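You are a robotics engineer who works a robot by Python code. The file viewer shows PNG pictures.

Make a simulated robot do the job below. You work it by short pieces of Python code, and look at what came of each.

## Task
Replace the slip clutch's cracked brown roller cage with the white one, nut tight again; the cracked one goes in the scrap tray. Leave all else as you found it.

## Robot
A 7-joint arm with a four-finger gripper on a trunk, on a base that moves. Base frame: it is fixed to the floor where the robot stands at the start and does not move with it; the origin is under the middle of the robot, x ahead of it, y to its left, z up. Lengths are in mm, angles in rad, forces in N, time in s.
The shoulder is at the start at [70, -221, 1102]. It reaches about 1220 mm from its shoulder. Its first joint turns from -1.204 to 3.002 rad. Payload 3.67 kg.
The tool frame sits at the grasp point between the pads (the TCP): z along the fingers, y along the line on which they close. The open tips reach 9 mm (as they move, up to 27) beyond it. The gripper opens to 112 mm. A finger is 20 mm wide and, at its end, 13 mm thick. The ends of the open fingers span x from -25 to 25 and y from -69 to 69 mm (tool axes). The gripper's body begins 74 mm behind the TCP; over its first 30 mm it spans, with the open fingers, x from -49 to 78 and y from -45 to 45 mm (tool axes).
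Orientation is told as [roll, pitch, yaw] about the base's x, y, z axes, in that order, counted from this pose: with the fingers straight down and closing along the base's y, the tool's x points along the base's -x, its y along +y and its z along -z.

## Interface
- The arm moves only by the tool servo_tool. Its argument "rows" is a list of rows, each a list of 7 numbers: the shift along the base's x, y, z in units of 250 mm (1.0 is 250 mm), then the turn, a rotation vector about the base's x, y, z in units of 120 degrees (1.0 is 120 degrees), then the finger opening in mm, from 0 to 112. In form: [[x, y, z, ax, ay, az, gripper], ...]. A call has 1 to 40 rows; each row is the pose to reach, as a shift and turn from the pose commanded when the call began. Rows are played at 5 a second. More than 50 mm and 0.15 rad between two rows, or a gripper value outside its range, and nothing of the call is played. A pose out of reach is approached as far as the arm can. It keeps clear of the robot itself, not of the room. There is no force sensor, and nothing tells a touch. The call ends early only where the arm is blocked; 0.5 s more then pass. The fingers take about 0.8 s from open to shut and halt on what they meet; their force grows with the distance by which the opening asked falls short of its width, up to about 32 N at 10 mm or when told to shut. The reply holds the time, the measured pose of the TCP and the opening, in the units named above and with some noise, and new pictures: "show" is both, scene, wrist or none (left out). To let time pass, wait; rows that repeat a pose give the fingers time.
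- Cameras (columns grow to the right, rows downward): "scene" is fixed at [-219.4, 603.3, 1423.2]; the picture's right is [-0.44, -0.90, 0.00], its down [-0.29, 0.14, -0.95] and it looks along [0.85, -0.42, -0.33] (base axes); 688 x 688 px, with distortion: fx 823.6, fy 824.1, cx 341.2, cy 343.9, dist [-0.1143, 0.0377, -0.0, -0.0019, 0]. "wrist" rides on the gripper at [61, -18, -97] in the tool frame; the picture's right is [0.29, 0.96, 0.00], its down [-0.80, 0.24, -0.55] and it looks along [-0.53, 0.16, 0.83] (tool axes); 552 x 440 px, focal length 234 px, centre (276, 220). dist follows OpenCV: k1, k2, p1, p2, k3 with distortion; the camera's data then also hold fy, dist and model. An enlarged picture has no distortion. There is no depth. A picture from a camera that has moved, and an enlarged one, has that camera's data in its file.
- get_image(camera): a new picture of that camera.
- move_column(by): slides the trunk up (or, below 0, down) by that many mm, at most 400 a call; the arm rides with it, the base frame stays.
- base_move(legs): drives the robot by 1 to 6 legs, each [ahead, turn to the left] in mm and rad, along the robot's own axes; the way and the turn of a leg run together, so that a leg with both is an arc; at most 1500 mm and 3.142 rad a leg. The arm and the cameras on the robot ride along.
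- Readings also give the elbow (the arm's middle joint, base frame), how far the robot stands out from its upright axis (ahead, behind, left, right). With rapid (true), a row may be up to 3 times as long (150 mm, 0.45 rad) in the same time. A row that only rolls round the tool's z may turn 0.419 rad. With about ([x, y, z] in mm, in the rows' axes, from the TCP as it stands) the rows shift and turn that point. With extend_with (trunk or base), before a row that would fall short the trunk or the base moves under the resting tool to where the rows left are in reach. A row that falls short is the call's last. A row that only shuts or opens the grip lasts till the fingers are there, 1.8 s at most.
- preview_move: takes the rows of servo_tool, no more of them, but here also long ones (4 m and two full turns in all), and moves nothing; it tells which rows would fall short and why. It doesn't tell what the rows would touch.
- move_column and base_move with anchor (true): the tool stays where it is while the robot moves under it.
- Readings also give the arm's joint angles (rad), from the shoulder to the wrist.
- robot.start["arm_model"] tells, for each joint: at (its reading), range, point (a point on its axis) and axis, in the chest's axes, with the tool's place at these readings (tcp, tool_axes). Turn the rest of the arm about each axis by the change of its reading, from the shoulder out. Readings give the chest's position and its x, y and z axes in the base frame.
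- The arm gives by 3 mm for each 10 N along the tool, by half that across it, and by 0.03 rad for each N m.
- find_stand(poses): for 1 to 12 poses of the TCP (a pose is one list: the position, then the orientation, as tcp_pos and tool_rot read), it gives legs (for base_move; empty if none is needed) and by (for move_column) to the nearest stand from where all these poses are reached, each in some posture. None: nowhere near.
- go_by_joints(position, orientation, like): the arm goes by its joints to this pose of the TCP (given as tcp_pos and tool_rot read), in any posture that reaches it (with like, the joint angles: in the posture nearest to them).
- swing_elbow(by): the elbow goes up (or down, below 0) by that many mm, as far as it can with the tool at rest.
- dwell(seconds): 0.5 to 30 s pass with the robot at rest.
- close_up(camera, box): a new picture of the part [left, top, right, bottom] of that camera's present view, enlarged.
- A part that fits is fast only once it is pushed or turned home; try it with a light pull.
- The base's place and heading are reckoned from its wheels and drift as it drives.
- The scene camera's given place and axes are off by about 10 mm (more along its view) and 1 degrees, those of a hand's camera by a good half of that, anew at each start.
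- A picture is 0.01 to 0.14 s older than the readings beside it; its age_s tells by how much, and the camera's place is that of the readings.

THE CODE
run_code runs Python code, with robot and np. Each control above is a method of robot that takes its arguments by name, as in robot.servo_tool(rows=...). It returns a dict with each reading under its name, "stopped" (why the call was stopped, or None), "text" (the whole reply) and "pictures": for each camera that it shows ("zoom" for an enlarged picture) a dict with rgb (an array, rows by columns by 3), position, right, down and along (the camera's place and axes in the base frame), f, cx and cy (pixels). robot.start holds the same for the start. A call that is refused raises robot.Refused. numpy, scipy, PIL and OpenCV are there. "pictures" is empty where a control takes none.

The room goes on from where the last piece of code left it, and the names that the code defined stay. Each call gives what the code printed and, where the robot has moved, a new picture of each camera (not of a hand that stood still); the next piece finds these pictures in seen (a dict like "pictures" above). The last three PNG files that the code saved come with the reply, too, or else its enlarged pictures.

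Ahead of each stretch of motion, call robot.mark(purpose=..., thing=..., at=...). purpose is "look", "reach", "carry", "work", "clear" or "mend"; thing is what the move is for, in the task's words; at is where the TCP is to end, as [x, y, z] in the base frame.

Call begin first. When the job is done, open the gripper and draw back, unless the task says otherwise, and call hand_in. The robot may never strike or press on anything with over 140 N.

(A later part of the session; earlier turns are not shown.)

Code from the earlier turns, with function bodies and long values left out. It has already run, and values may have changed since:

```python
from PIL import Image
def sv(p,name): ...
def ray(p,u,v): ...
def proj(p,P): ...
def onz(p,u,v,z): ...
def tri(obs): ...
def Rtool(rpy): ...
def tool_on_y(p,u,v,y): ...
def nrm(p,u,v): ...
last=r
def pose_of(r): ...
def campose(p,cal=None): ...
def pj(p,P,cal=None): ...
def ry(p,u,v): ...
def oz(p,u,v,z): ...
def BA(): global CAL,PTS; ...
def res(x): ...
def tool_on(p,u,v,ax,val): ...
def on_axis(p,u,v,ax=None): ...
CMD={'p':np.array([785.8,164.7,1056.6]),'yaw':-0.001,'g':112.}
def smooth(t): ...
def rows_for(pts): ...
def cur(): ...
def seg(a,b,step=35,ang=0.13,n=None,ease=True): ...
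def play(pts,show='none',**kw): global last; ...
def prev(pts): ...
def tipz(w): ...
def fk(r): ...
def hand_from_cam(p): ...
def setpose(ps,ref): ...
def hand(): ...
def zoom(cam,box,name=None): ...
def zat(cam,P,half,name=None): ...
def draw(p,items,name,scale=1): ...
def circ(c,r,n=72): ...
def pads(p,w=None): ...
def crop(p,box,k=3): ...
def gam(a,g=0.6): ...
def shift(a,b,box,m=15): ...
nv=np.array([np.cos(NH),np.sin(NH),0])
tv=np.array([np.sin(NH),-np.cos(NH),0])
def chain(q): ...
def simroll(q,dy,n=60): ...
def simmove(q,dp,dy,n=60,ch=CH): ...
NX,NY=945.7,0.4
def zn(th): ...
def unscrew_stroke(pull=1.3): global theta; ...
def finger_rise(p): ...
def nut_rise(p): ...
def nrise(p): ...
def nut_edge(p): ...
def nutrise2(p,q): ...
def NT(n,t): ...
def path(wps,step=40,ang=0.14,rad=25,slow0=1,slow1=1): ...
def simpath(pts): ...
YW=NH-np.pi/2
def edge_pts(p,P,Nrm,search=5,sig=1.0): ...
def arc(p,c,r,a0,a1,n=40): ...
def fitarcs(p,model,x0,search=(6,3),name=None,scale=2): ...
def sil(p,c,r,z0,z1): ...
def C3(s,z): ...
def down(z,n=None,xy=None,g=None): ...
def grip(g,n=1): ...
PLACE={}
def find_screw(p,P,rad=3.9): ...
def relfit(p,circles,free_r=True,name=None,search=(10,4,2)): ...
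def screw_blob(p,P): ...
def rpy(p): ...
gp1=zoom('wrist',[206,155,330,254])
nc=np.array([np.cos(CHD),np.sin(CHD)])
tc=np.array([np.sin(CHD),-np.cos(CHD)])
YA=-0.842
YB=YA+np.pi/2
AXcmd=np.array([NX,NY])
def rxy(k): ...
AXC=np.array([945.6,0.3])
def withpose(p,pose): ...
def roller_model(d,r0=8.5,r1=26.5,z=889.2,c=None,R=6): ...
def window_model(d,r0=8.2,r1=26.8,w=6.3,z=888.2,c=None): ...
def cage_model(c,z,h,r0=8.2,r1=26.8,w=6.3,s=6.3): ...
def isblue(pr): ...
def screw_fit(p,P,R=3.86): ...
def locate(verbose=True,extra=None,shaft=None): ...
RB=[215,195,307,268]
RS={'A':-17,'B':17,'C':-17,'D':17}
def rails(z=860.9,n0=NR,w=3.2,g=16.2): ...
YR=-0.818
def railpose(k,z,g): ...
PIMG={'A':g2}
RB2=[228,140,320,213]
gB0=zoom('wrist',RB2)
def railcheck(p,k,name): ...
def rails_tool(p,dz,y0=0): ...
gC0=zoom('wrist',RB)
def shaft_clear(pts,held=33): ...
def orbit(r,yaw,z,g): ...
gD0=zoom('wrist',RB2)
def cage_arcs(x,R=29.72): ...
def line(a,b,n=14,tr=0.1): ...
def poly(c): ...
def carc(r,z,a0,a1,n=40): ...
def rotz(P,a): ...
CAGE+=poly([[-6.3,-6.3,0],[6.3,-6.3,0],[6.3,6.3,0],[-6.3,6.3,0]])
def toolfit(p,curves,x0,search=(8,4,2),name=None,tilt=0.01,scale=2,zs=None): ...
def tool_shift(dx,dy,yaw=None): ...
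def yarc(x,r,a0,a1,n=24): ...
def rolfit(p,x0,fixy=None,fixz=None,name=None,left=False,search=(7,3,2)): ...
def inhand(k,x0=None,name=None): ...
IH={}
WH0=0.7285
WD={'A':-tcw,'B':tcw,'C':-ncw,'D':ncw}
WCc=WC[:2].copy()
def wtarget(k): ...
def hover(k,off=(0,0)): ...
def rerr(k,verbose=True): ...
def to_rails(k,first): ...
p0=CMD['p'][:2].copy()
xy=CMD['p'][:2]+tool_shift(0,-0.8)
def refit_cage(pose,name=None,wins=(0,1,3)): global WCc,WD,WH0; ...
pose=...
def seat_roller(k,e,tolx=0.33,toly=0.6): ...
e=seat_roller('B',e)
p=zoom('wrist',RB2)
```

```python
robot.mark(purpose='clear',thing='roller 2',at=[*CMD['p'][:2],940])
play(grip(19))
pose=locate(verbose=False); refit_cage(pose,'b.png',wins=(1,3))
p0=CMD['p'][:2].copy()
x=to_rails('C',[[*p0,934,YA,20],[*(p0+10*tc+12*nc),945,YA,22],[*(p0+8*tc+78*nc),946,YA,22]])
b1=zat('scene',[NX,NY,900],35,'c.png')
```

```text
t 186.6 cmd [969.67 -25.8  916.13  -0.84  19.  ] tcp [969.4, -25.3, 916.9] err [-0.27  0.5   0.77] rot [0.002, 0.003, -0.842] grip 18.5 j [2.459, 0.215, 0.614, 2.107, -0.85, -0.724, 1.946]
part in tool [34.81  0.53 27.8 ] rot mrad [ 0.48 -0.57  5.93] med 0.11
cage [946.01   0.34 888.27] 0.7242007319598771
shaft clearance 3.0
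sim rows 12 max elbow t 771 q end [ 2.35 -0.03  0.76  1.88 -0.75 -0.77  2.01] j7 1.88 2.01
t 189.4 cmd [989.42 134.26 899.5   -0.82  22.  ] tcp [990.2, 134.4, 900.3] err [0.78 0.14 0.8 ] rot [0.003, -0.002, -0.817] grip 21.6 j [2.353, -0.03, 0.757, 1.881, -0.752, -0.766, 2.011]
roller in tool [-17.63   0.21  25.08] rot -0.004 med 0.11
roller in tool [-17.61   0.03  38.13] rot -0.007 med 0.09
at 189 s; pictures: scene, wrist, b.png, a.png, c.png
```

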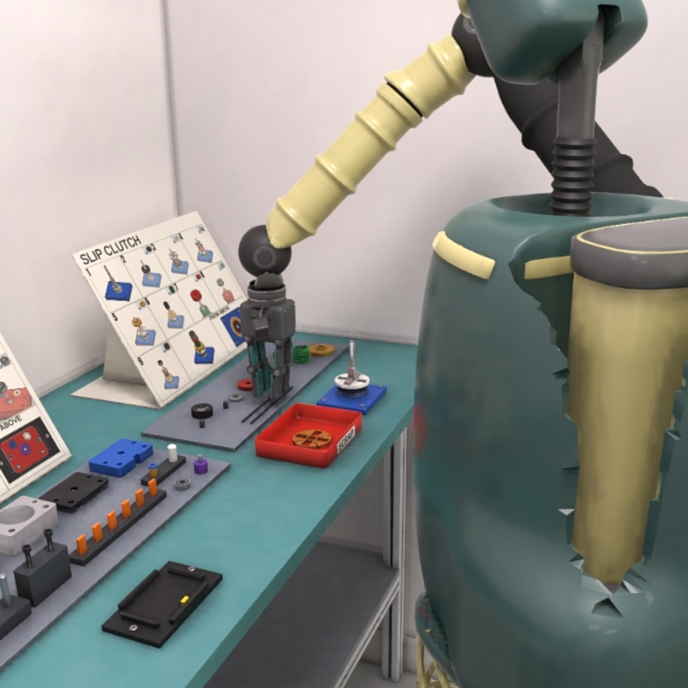

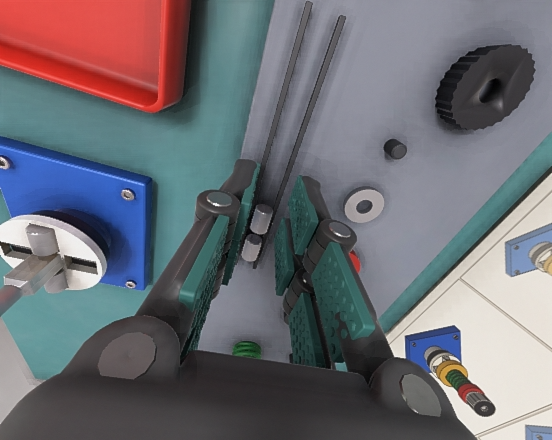

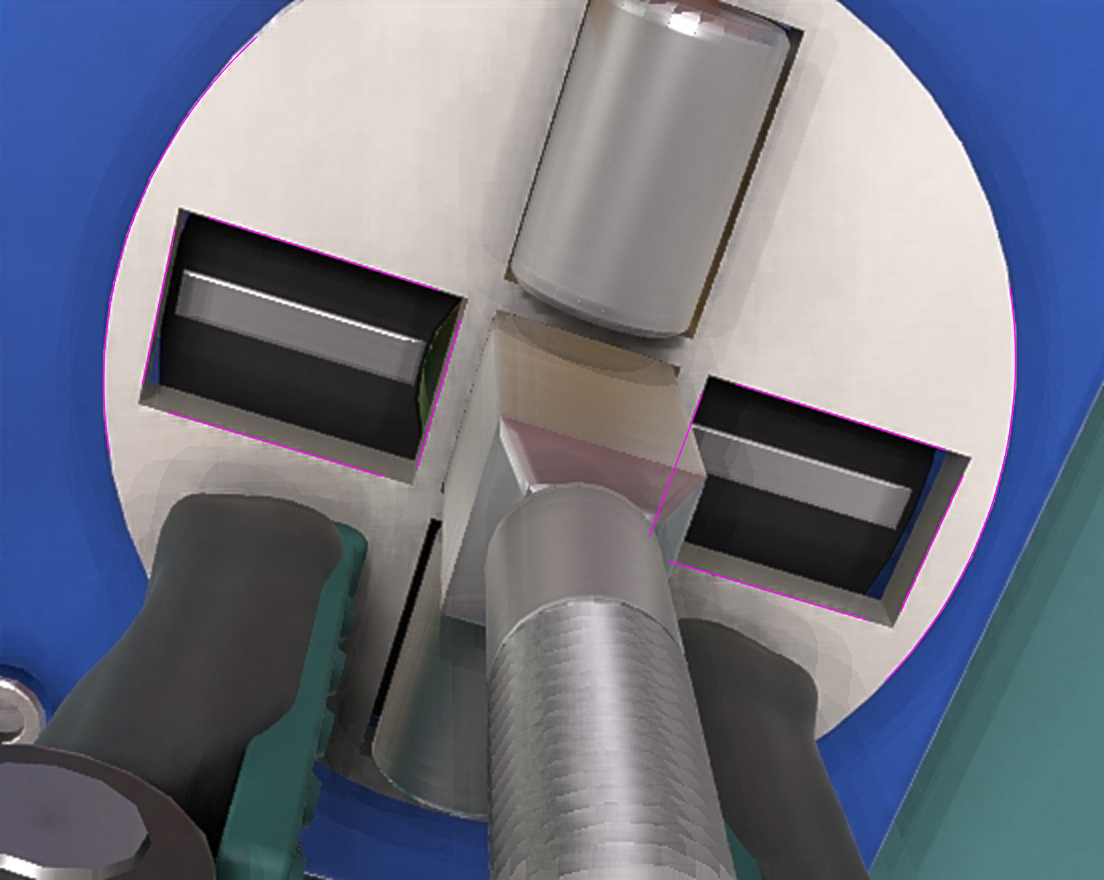

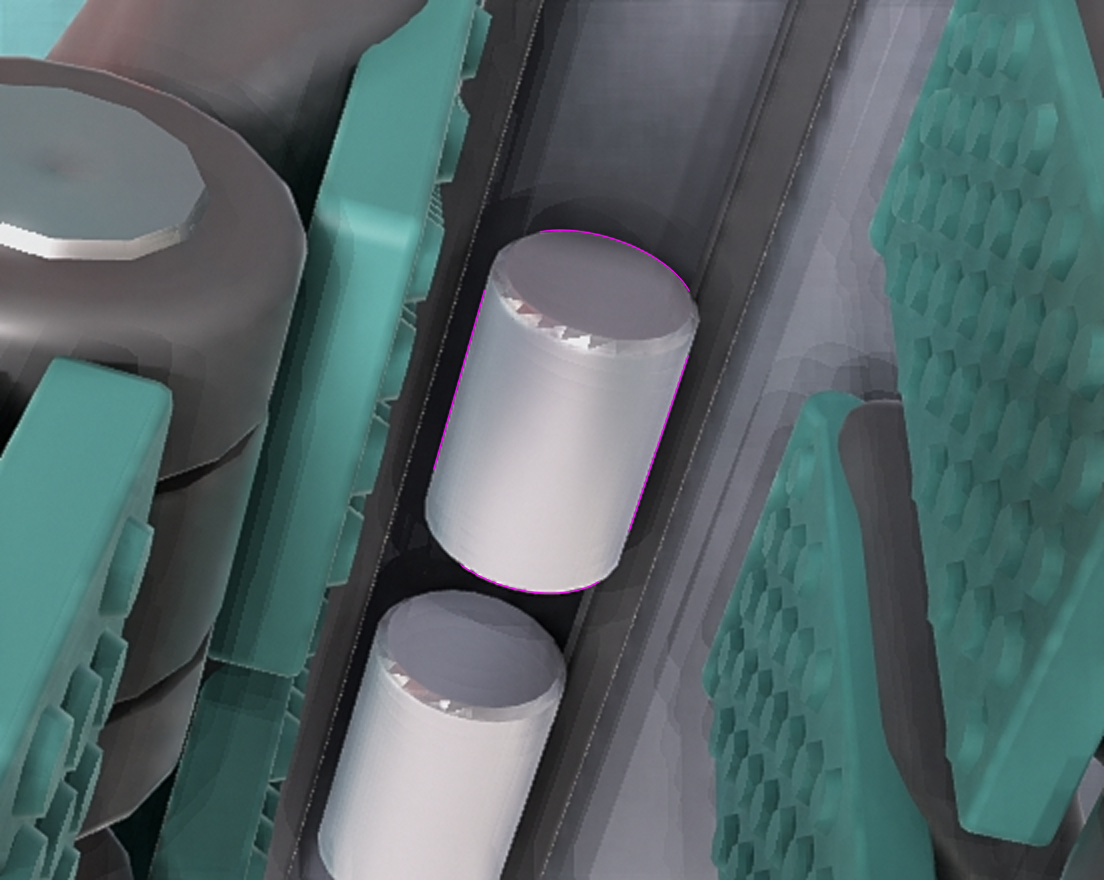

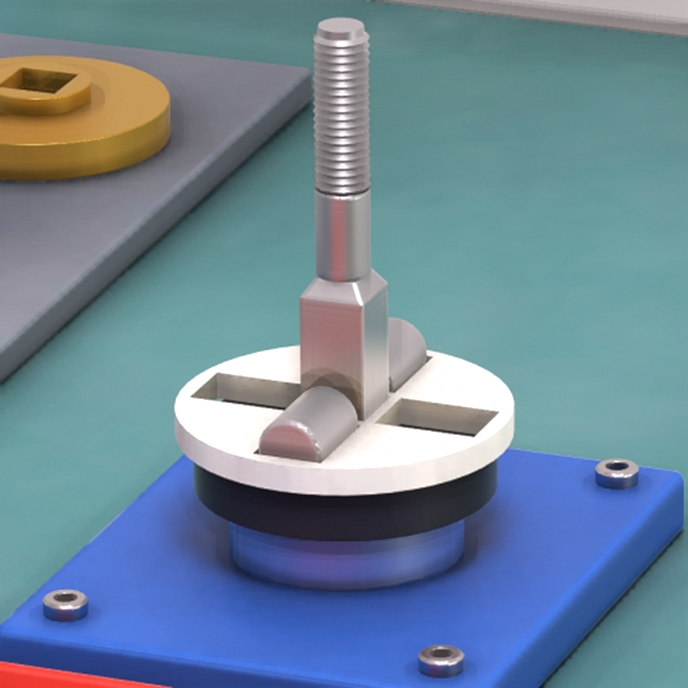

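```python
xy=CMD['p'][:2]+tool_shift(0,0)
play(down(888.4,xy=xy,g=18))
x=rolfit(zoom('wrist',RB),[-17.6,0,26.8],left=True,search=(12,5,2))
z=888.4-np.clip(x[2]-26.6,-1.5,1.5)
play([[*xy,z,YR,5]])
IH['C']=inhand('C')
if 11<last['grip_width']<13 and IH['C'][2]<26.9:
    hv=hover('C',(-0.3,-0.4)); robot.mark(purpose='carry',thing='roller 3',at=[*hv,915.5])
    pts=path([[*xy,928,YR,5],[*NT(740,574),948,YR,5],orbit(56,-0.6,950,5),orbit(52,0.0,950,5),orbit(45,0.58,946,5),[*hv,936,YB,5],[*hv,924,YB,5]],rad=20,slow0=1.2,slow1=1.3)
    shaft_clear(pts)
    if simpath(pts)<872:
        play(pts); print('elbow t',np.array(last['elbow'])@tv)
        pose=locate(); IH['C']=inhand('C',IH['C']); e=rerr('C')
        p=withpose(zoom('wrist',RB),pose); draw(p,window_model(WD['C'],c=WCc),'b.png',2)
```

```text
t 190.3 cmd [989.42 134.26 888.4   -0.82  18.  ] tcp [991.2, 135.6, 888.8] err [1.78 1.34 0.4 ] rot [0.003, -0.002, -0.817] grip 17.3 j [2.34, -0.042, 0.745, 1.88, -0.756, -0.747, 2.012]
roller in tool [-17.34  -0.23  27.11] rot -0.007 med 0.1
t 190.8 cmd [989.42 134.26 887.89  -0.82   5.  ] tcp [991.1, 135.6, 888.8] err [1.68 1.34 0.91] rot [0.003, -0.002, -0.817] grip 12.0 j [2.342, -0.042, 0.744, 1.88, -0.756, -0.747, 2.012]
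roller in tool [-17.61  -0.06  26.94] rot 0.005 med 0.18
in hand [-16.68  -0.26  25.86]
shaft clearance 2.0
sim rows 20 max elbow t 860 q end [ 2.31  0.43  0.87  2.21 -1.15 -0.95  0.68] j7 0.68 2.01
t 195.3 cmd [920.   -22.55 924.     0.73   5.  ] tcp [921.1, -22.5, 923.4] err [ 1.1   0.05 -0.6 ] rot [-0.004, -0.002, 0.727] grip 12.0 j [2.3, 0.428, 0.88, 2.211, -1.162, -0.962, 0.691]
elbow t 859.692089328244
   screwF [ 1.65 -5.5 ] 72 0.05
   screwR [-1.33 -5.28] 67 0.08
   screw4 [-1.68 -2.34] 29 0.02
located [920.56 -22.28 922.63] minus cmd [ 0.55  0.28 -1.37] rpy [ -1.76  -0.41 727.65] n 3 res 0.67
roller in tool [-17.68  -0.    27.1 ] rot 0.005 med 0.12
in hand [-16.75  -0.2   26.02]
  err (tool) [-0.2  -0.28 -7.41]
at 195 s; pictures: scene, wrist, b.png
```

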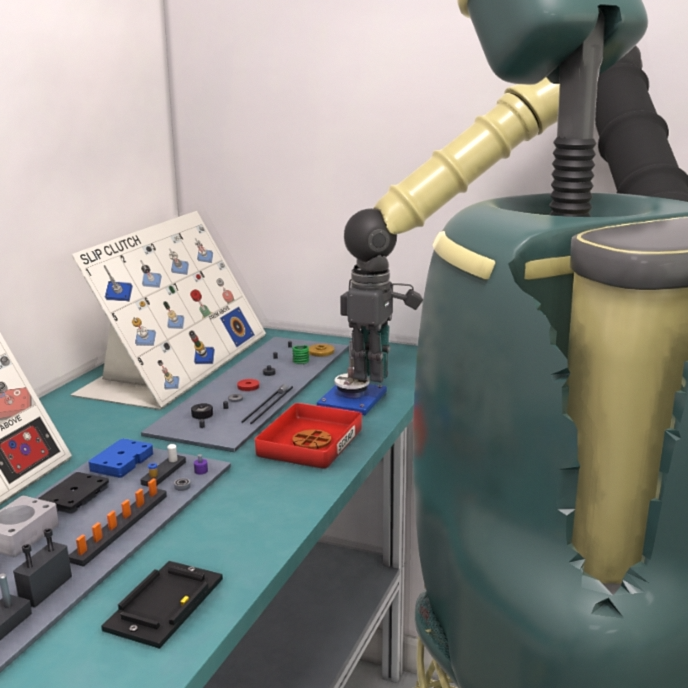

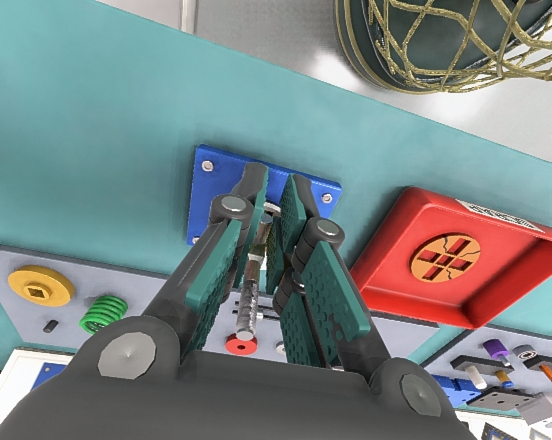

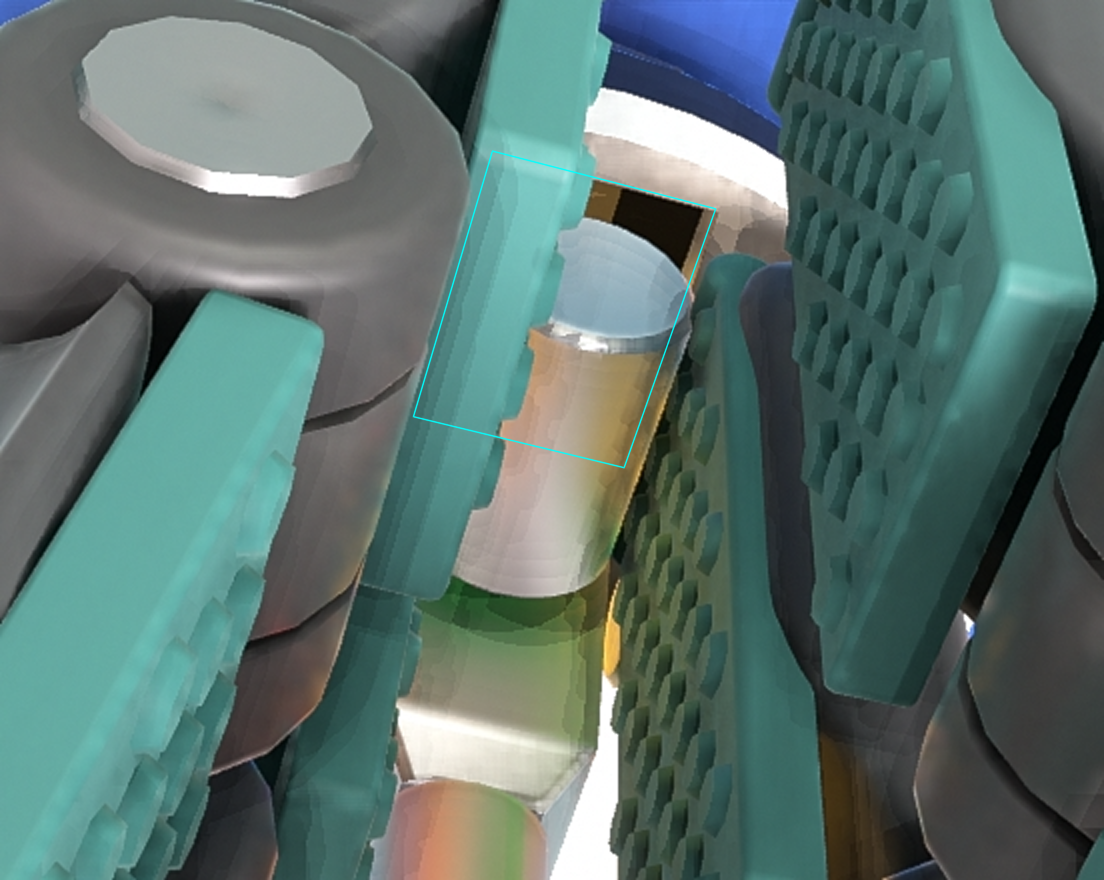

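```python
e=seat_roller('C',e)
p=zoom('wrist',RB); Image.fromarray(np.hstack([gC0['rgb'],p['rgb']])).save('a.png'); b1=zat('scene',[NX-15,NY-15,900],35,'b.png')
```

```text
t 196.4 cmd [920.   -22.55 916.29   0.73   5.  ] tcp [921.4, -22.3, 915.8] err [ 1.4   0.25 -0.49] rot [-0.003, -0.002, 0.727] grip 12.0 j [2.293, 0.422, 0.869, 2.215, -1.175, -0.948, 0.7]
  err (tool) [ 0.68 -0.14 -0.25]
at 198 s; pictures: scene, wrist, a.png, b.png
```

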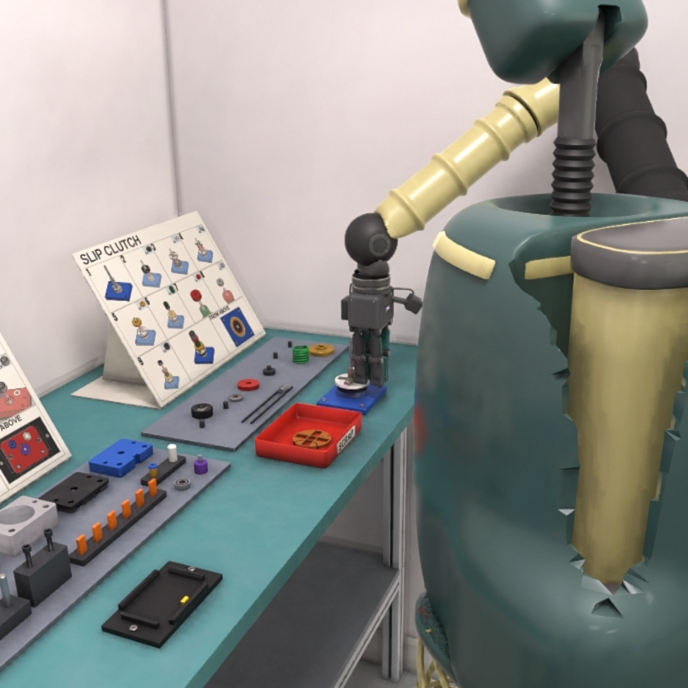

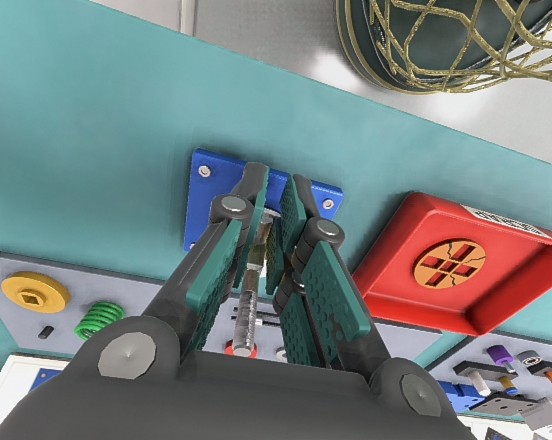

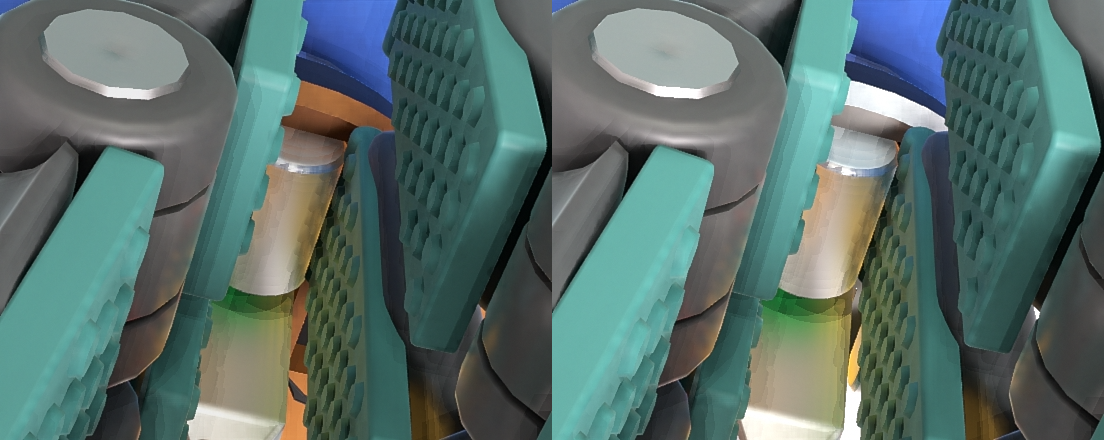

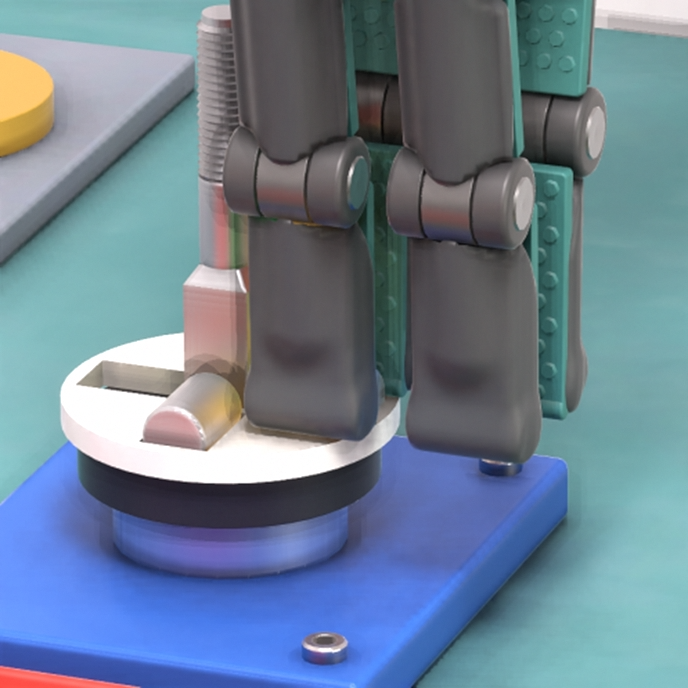

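```python
robot.mark(purpose='clear',thing='roller 3',at=[*CMD['p'][:2],940])
play(grip(19))
p0=CMD['p'][:2].copy()
x=to_rails('D',[[*p0,932,YB,20],orbit(45,0.55,944,22),orbit(53,0.0,948,22),orbit(58,-0.6,948,22),[*NT(750,578),944,YR,22]])
b1=zat('scene',[NX,NY,900],35,'c.png')
```

```text
t 198.5 cmd [920.   -22.55 916.29   0.73  19.  ] tcp [921.4, -22.7, 916.3] err [ 1.4  -0.15  0.01] rot [-0.003, -0.004, 0.727] grip 18.8 j [2.295, 0.422, 0.869, 2.215, -1.175, -0.948, 0.7]
shaft clearance 2.0
sim rows 19 max elbow t 861 q end [ 2.32  0.05  0.72  1.85 -0.79 -0.81  1.94] j7 0.69 2.02
t 202.9 cmd [1030.74   89.39  899.5    -0.82   22.  ] tcp [1032.4, 90.0, 899.0] err [ 1.66  0.61 -0.5 ] rot [0.0, 0.002, -0.816] grip 22.1 j [2.316, 0.051, 0.721, 1.845, -0.787, -0.803, 1.93]
roller in tool [16.62  0.11 25.81] rot -0.004 med 0.38
roller in tool [16.66 -0.45 35.67] rot 0.002 med 0.35
at 203 s; pictures: scene, wrist, a.png, c.png
```

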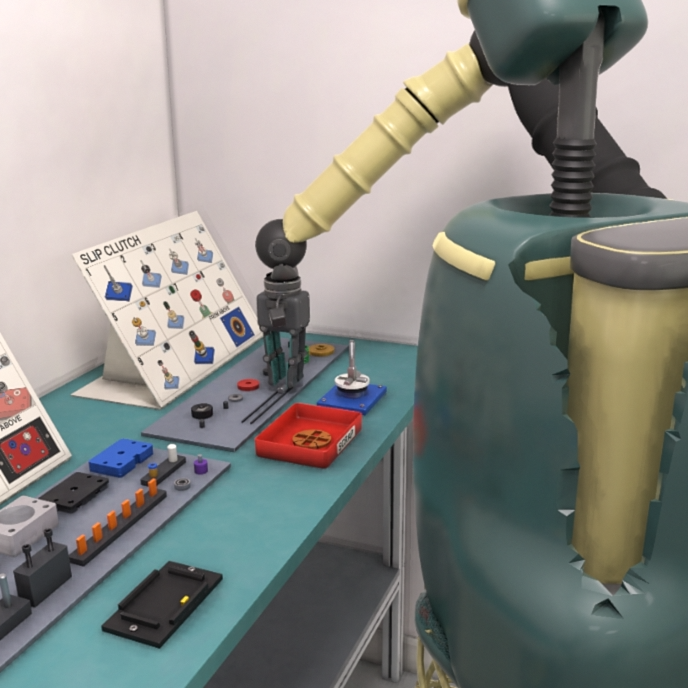

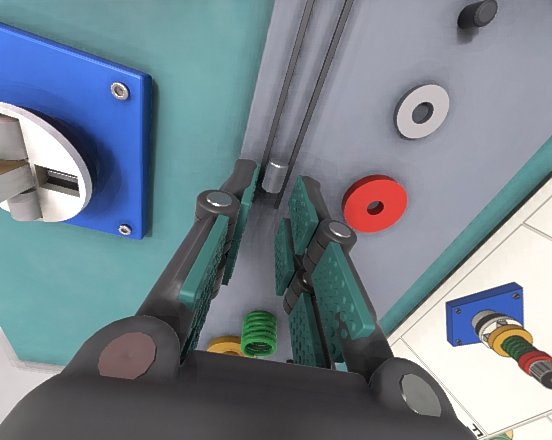

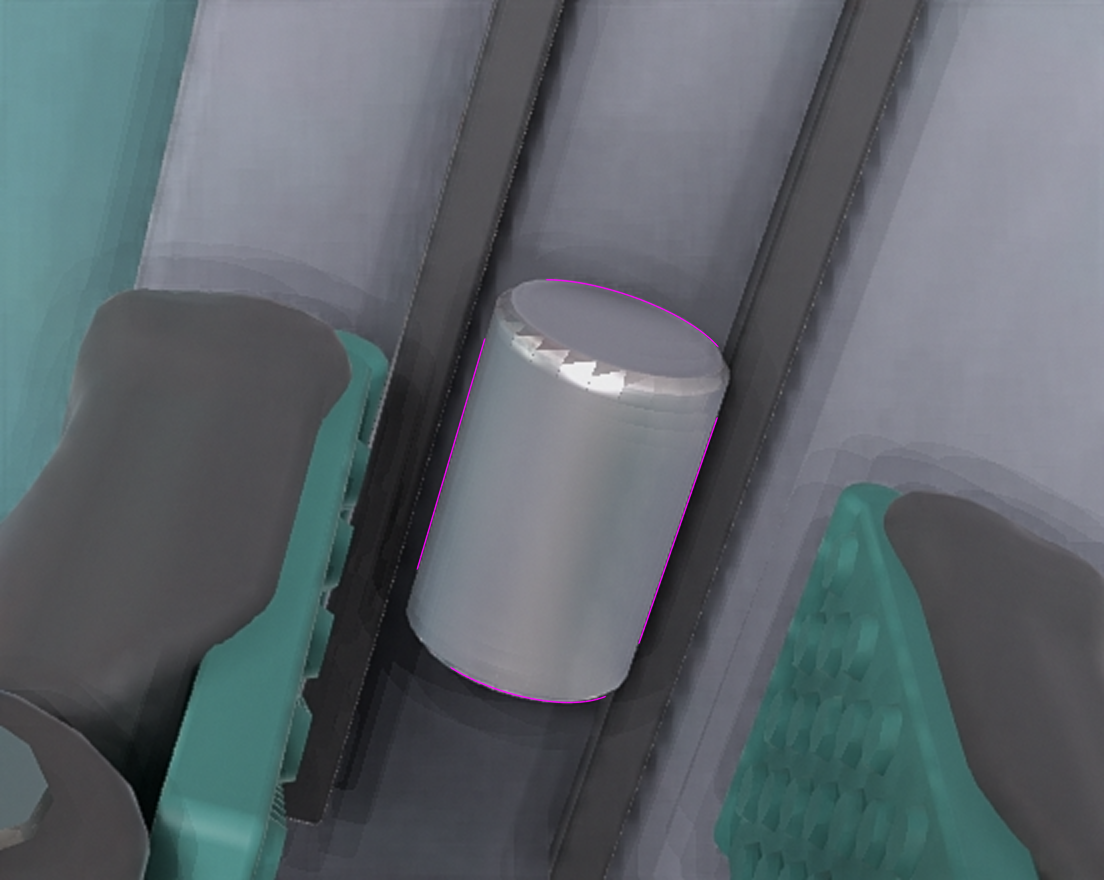

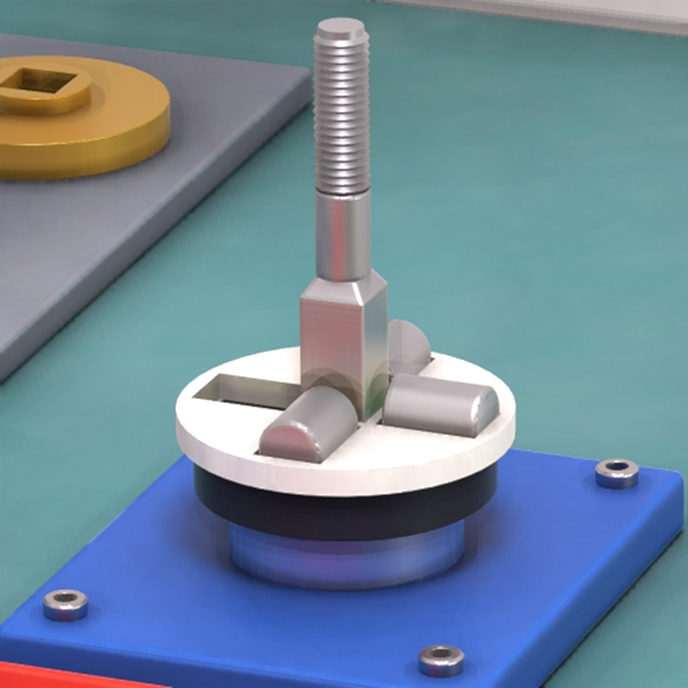

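```python
xy=CMD['p'][:2]+tool_shift(-0.3,-0.2)
play(down(889.8,xy=xy,g=18)+[[*xy,889.8,YR,5]])
IH['D']=inhand('D')
if 11<last['grip_width']<13 and IH['D'][2]<26.9:
    hv=hover('D',(0.3,0.3)); robot.mark(purpose='carry',thing='roller 4',at=[*hv,915.5])
    pts=path([[*xy,928,YR,5],[*(AXcmd+60*nc),948,0.62,5],[*hv,938,YB,5],[*hv,923.5,YB,5]],rad=18,slow0=1.2,slow1=1.3)
    shaft_clear(pts)
    if simpath(pts)<872:
        play(pts); print('elbow t',np.array(last['elbow'])@tv)
        pose=locate(); refit_cage(pose,'a.png',wins=(0,1,3)); e=rerr('D')
        p=withpose(zoom('wrist',RB2),pose); draw(p,window_model(WD['D'],c=WCc),'b.png',2)
```

```text
t 204.2 cmd [1030.8    89.04  889.8    -0.82    5.  ] tcp [1032.1, 89.9, 890.2] err [1.3  0.86 0.4 ] rot [0.0, 0.003, -0.814] grip 12.1 j [2.307, 0.044, 0.71, 1.847, -0.789, -0.787, 1.932]
roller in tool [17.26 -0.26 26.43] rot -0.001 med 0.27
in hand [17.21 -0.26 26.48]
shaft clearance 2.8
sim rows 17 max elbow t 855 q end [ 2.22  0.35  0.93  2.05 -1.12 -1.01  0.63] j7 0.63 1.93
t 208.2 cmd [972.07  23.88 923.5    0.73   5.  ] tcp [970.5, 23.9, 922.6] err [-1.57  0.02 -0.9 ] rot [0.005, -0.002, 0.73] grip 12.1 j [2.225, 0.351, 0.932, 2.056, -1.124, -1.002, 0.637]
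elbow t 853.7758480008248
   screwL [3.98 2.88] 71 0.04
   screwF [-0.85  3.97] 72 0.06
   screwR [ 0.09 14.29] 72 0.06
   screw4 [5.03 9.74] 71 0.1
located [970.88  23.75 922.15] minus cmd [-1.18 -0.13 -1.35] rpy [  3.99  -1.52 727.13] n 4 res 0.52
part in tool [34.72 -0.58 33.5 ] rot mrad [ 16.09 -23.04  14.39] med 0.3
cage [945.27   0.37 888.59] 0.7127323595268179
  err (tool) [-0.04  0.57 -6.45]
at 208 s; pictures: scene, wrist, a.png, b.png
```

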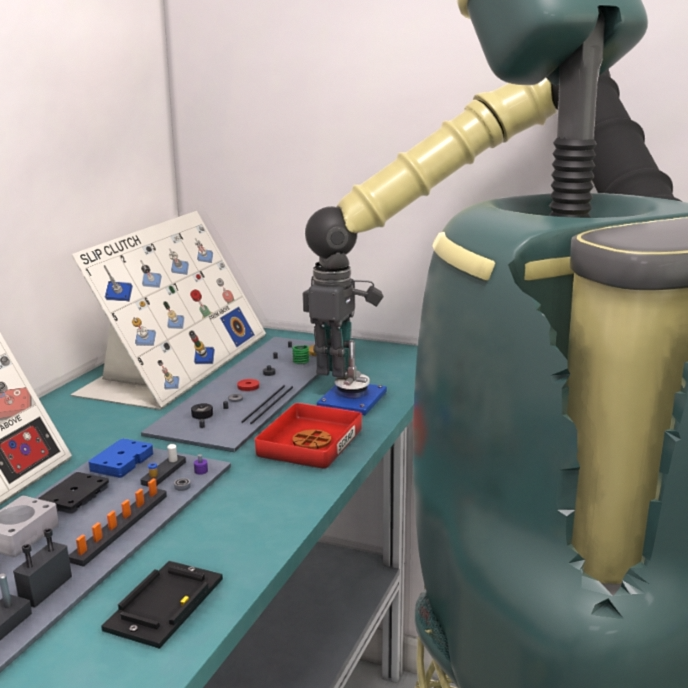

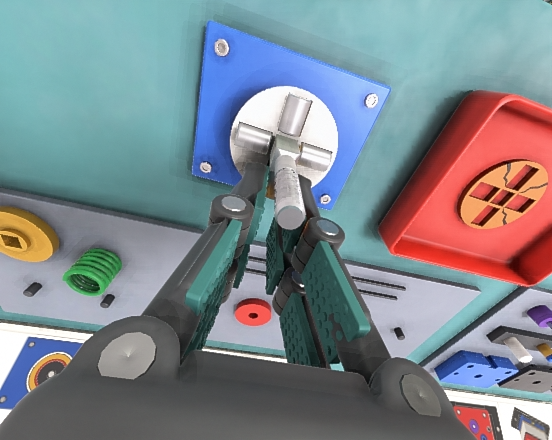

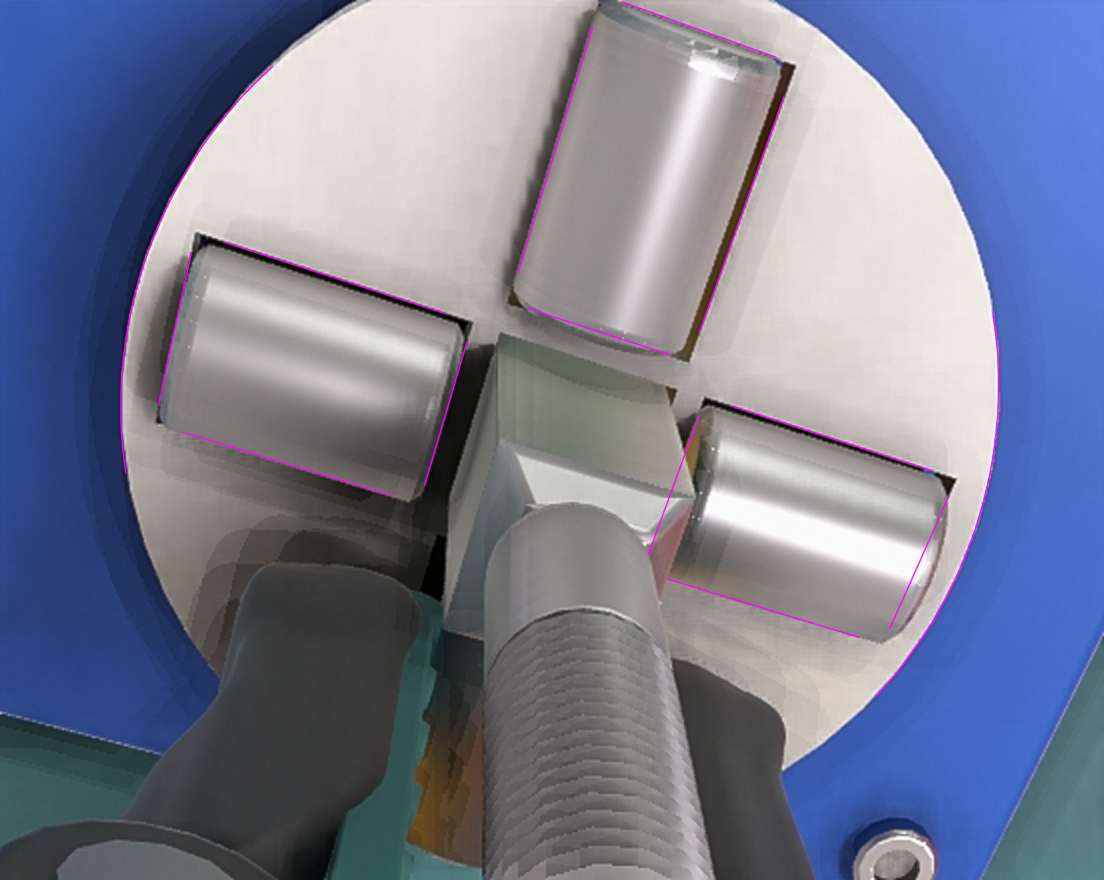

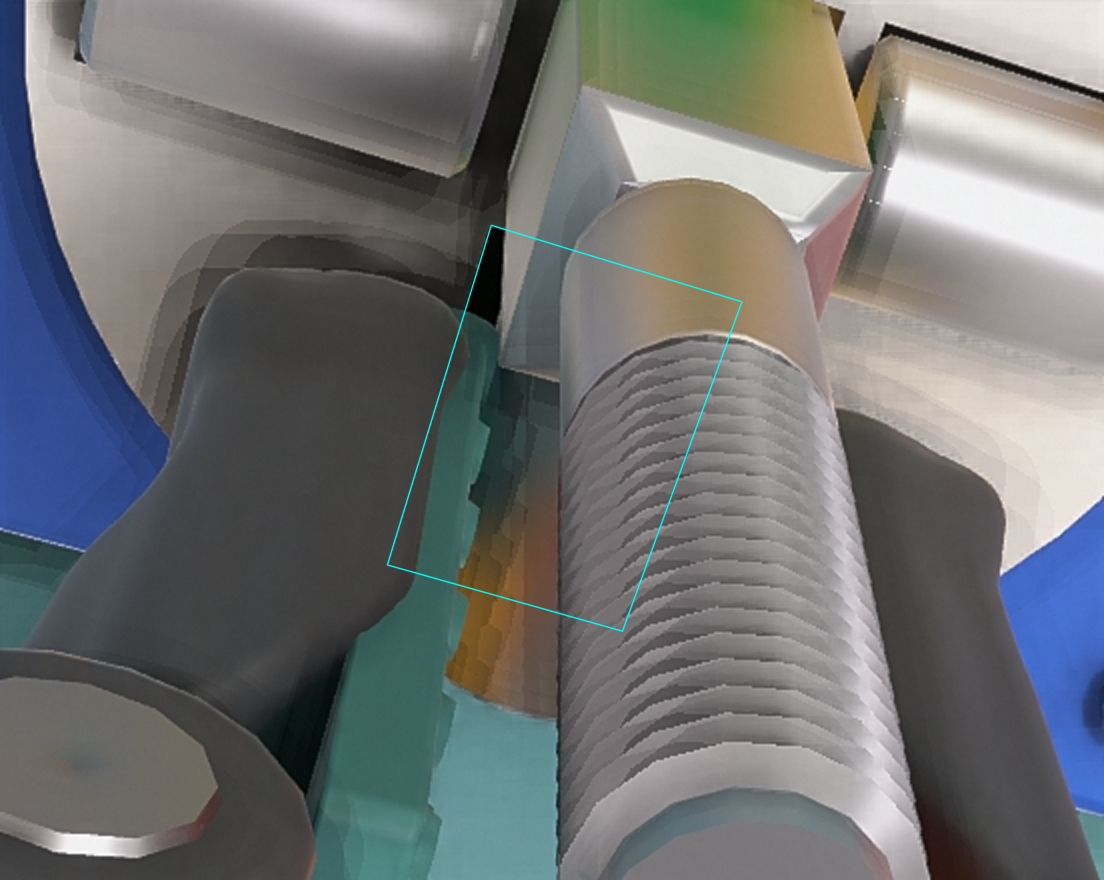

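```python
xy=CMD['p'][:2]+tool_shift(0,-0.4); z0=CMD['p'][2]
play([[*xy,z0-6.8*s,YB-0.008,5] for s in (0.2,0.45,0.75,1)]); e=rerr('D')
p=zoom('wrist',RB2); Image.fromarray(np.hstack([gD0['rgb'],p['rgb']])).save('a.png'); b1=zat('scene',[NX+15,NY+15,900],35,'b.png')
```

```text
t 209.2 cmd [972.33  23.58 916.7    0.72   5.  ] tcp [972.6, 24.1, 915.8] err [ 0.27  0.52 -0.9 ] rot [0.004, -0.002, 0.724] grip 12.1 j [2.215, 0.349, 0.93, 2.053, -1.136, -0.998, 0.649]
  err (tool) [-0.74  0.06 -0.22]
at 209 s; pictures: scene, wrist, a.png, b.png
```

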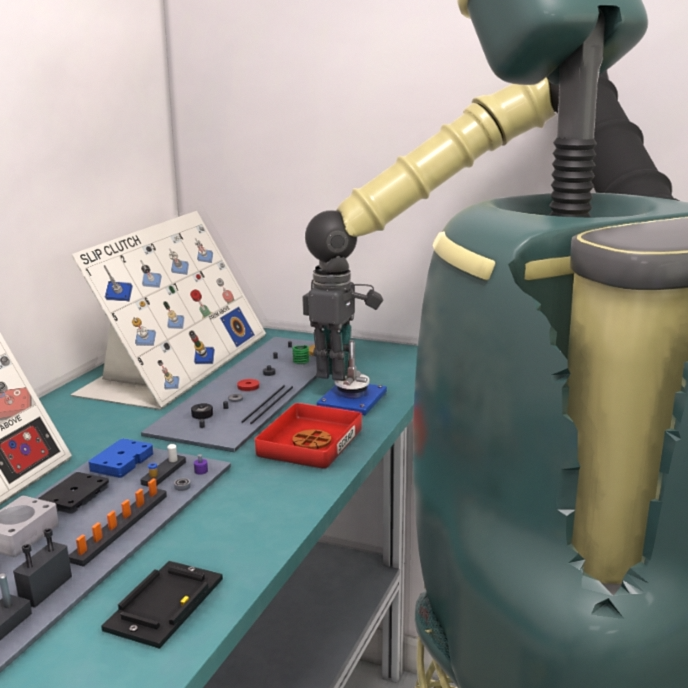

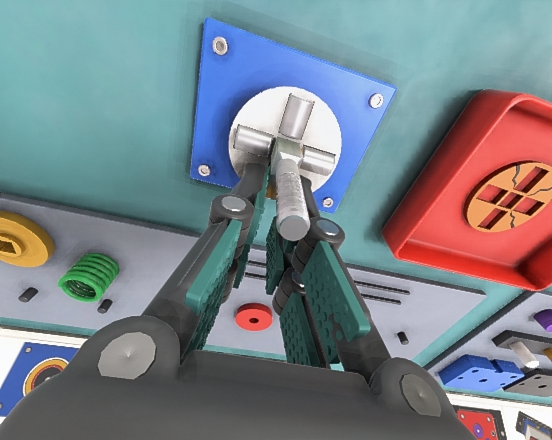

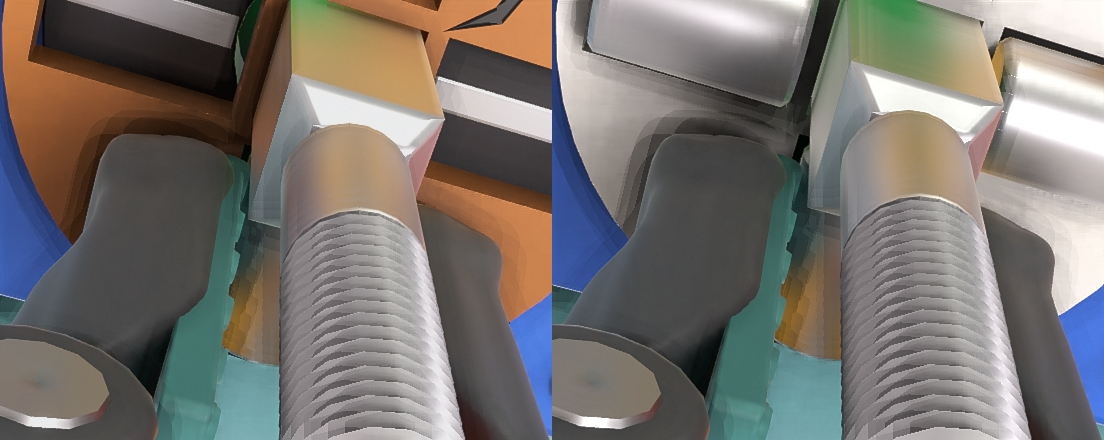

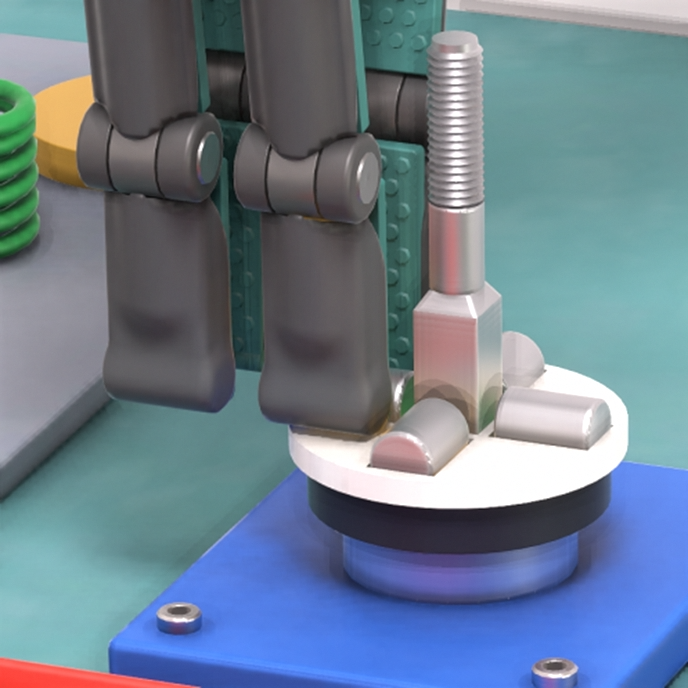

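```python
robot.mark(purpose='clear',thing='roller 4',at=[*CMD['p'][:2],940])
play(grip(19))
p0=CMD['p'][:2].copy(); pp=PLACE['plate']
robot.mark(purpose='reach',thing='yellow pressure plate',at=list(pp[:3]))
pts=path([[*p0,934,YB,20],[*(p0+26*nc),950,0.6,26],[*NT(805,710),958,-0.45,55],[*pp[:2],950,YW,68],[*pp[:2],902,YW,68]],rad=22)
print(np.array([[p[:2]@nv[:2],p[:2]@tv[:2],p[2],p[3],p[4]] for p in pts]))
if shaft_clear(pts)>1.5 and simpath(pts)<868: play(pts)
PLATE=[carc(26.7,0,60,300,80),carc(26.7,7.6,-50,50,30)]+poly([[-6.3,-6.3,-3.9],[6.3,-6.3,-3.9],[6.3,6.3,-3.9],[-6.3,6.3,-3.9]])
xpr=toolfit(gp1,PLATE,[0.3,-0.15,20.8,0,0,0.01],name='b.png',tilt=0.004)
h=zoom('wrist',[200,135,336,243]); xp=toolfit(h,PLATE,xpr+[0,0,16.5,0,0,0],name='a.png',search=(12,5,2),tilt=0.004)
b1=zat('scene',[NX,NY,895],30,'c.png')
```

```text
t 210.0 cmd [972.33  23.58 916.7    0.72  19.  ] tcp [972.1, 24.3, 916.3] err [-0.23  0.72 -0.4 ] rot [0.004, -0.002, 0.724] grip 18.9 j [2.215, 0.349, 0.93, 2.053, -1.134, -0.998, 0.649]
[[733.94 638.22 922.67   0.72  19.35]
 [737.39 638.26 934.5    0.71  20.7 ]
 [752.94 639.16 945.49   0.63  24.58]
 [763.64 646.52 950.06   0.49  28.95]
 [770.59 655.43 951.88   0.35  32.87]
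 [776.51 664.78 952.94   0.21  36.66]
 [782.4  674.14 953.99   0.08  40.46]
 [788.3  683.49 955.03  -0.06  44.25]
 [794.2  692.87 956.08  -0.2   48.05]
 [800.42 704.01 956.91  -0.34  51.89]
 [807.69 721.   957.06  -0.47  55.89]
 [817.79 755.73 954.9   -0.6   60.04]
 [826.84 788.11 952.7   -0.7   63.61]
 [834.31 814.82 949.93  -0.79  66.55]
 [837.89 827.62 933.8   -0.83  67.96]
 [838.   828.   917.45  -0.83  68.  ]
 [838.   828.   906.85  -0.83  68.  ]
 [838.   828.   902.    -0.83  68.  ]]
shaft clearance 2.8
sim rows 18 max elbow t 856 q end [ 2.2   0.24  0.65  1.6  -0.83 -0.95  1.65] j7 0.64 1.65
t 214.4 cmd [1177.15  -46.4   902.     -0.83   68.  ] tcp [1178.0, -45.3, 901.6] err [ 0.85  1.1  -0.4 ] rot [-0.002, 0.0, -0.832] grip 67.7 j [2.192, 0.239, 0.66, 1.593, -0.833, -0.967, 1.651]
part in tool [-0.26 -0.17 20.1 ] rot mrad [ 5.11  6.02 15.75] med 0.21
part in tool [ 0.46 -0.17 36.52] rot mrad [ 2.35  5.   13.05] med 0.16
at 214 s; pictures: scene, wrist, b.png, a.png, c.png
```

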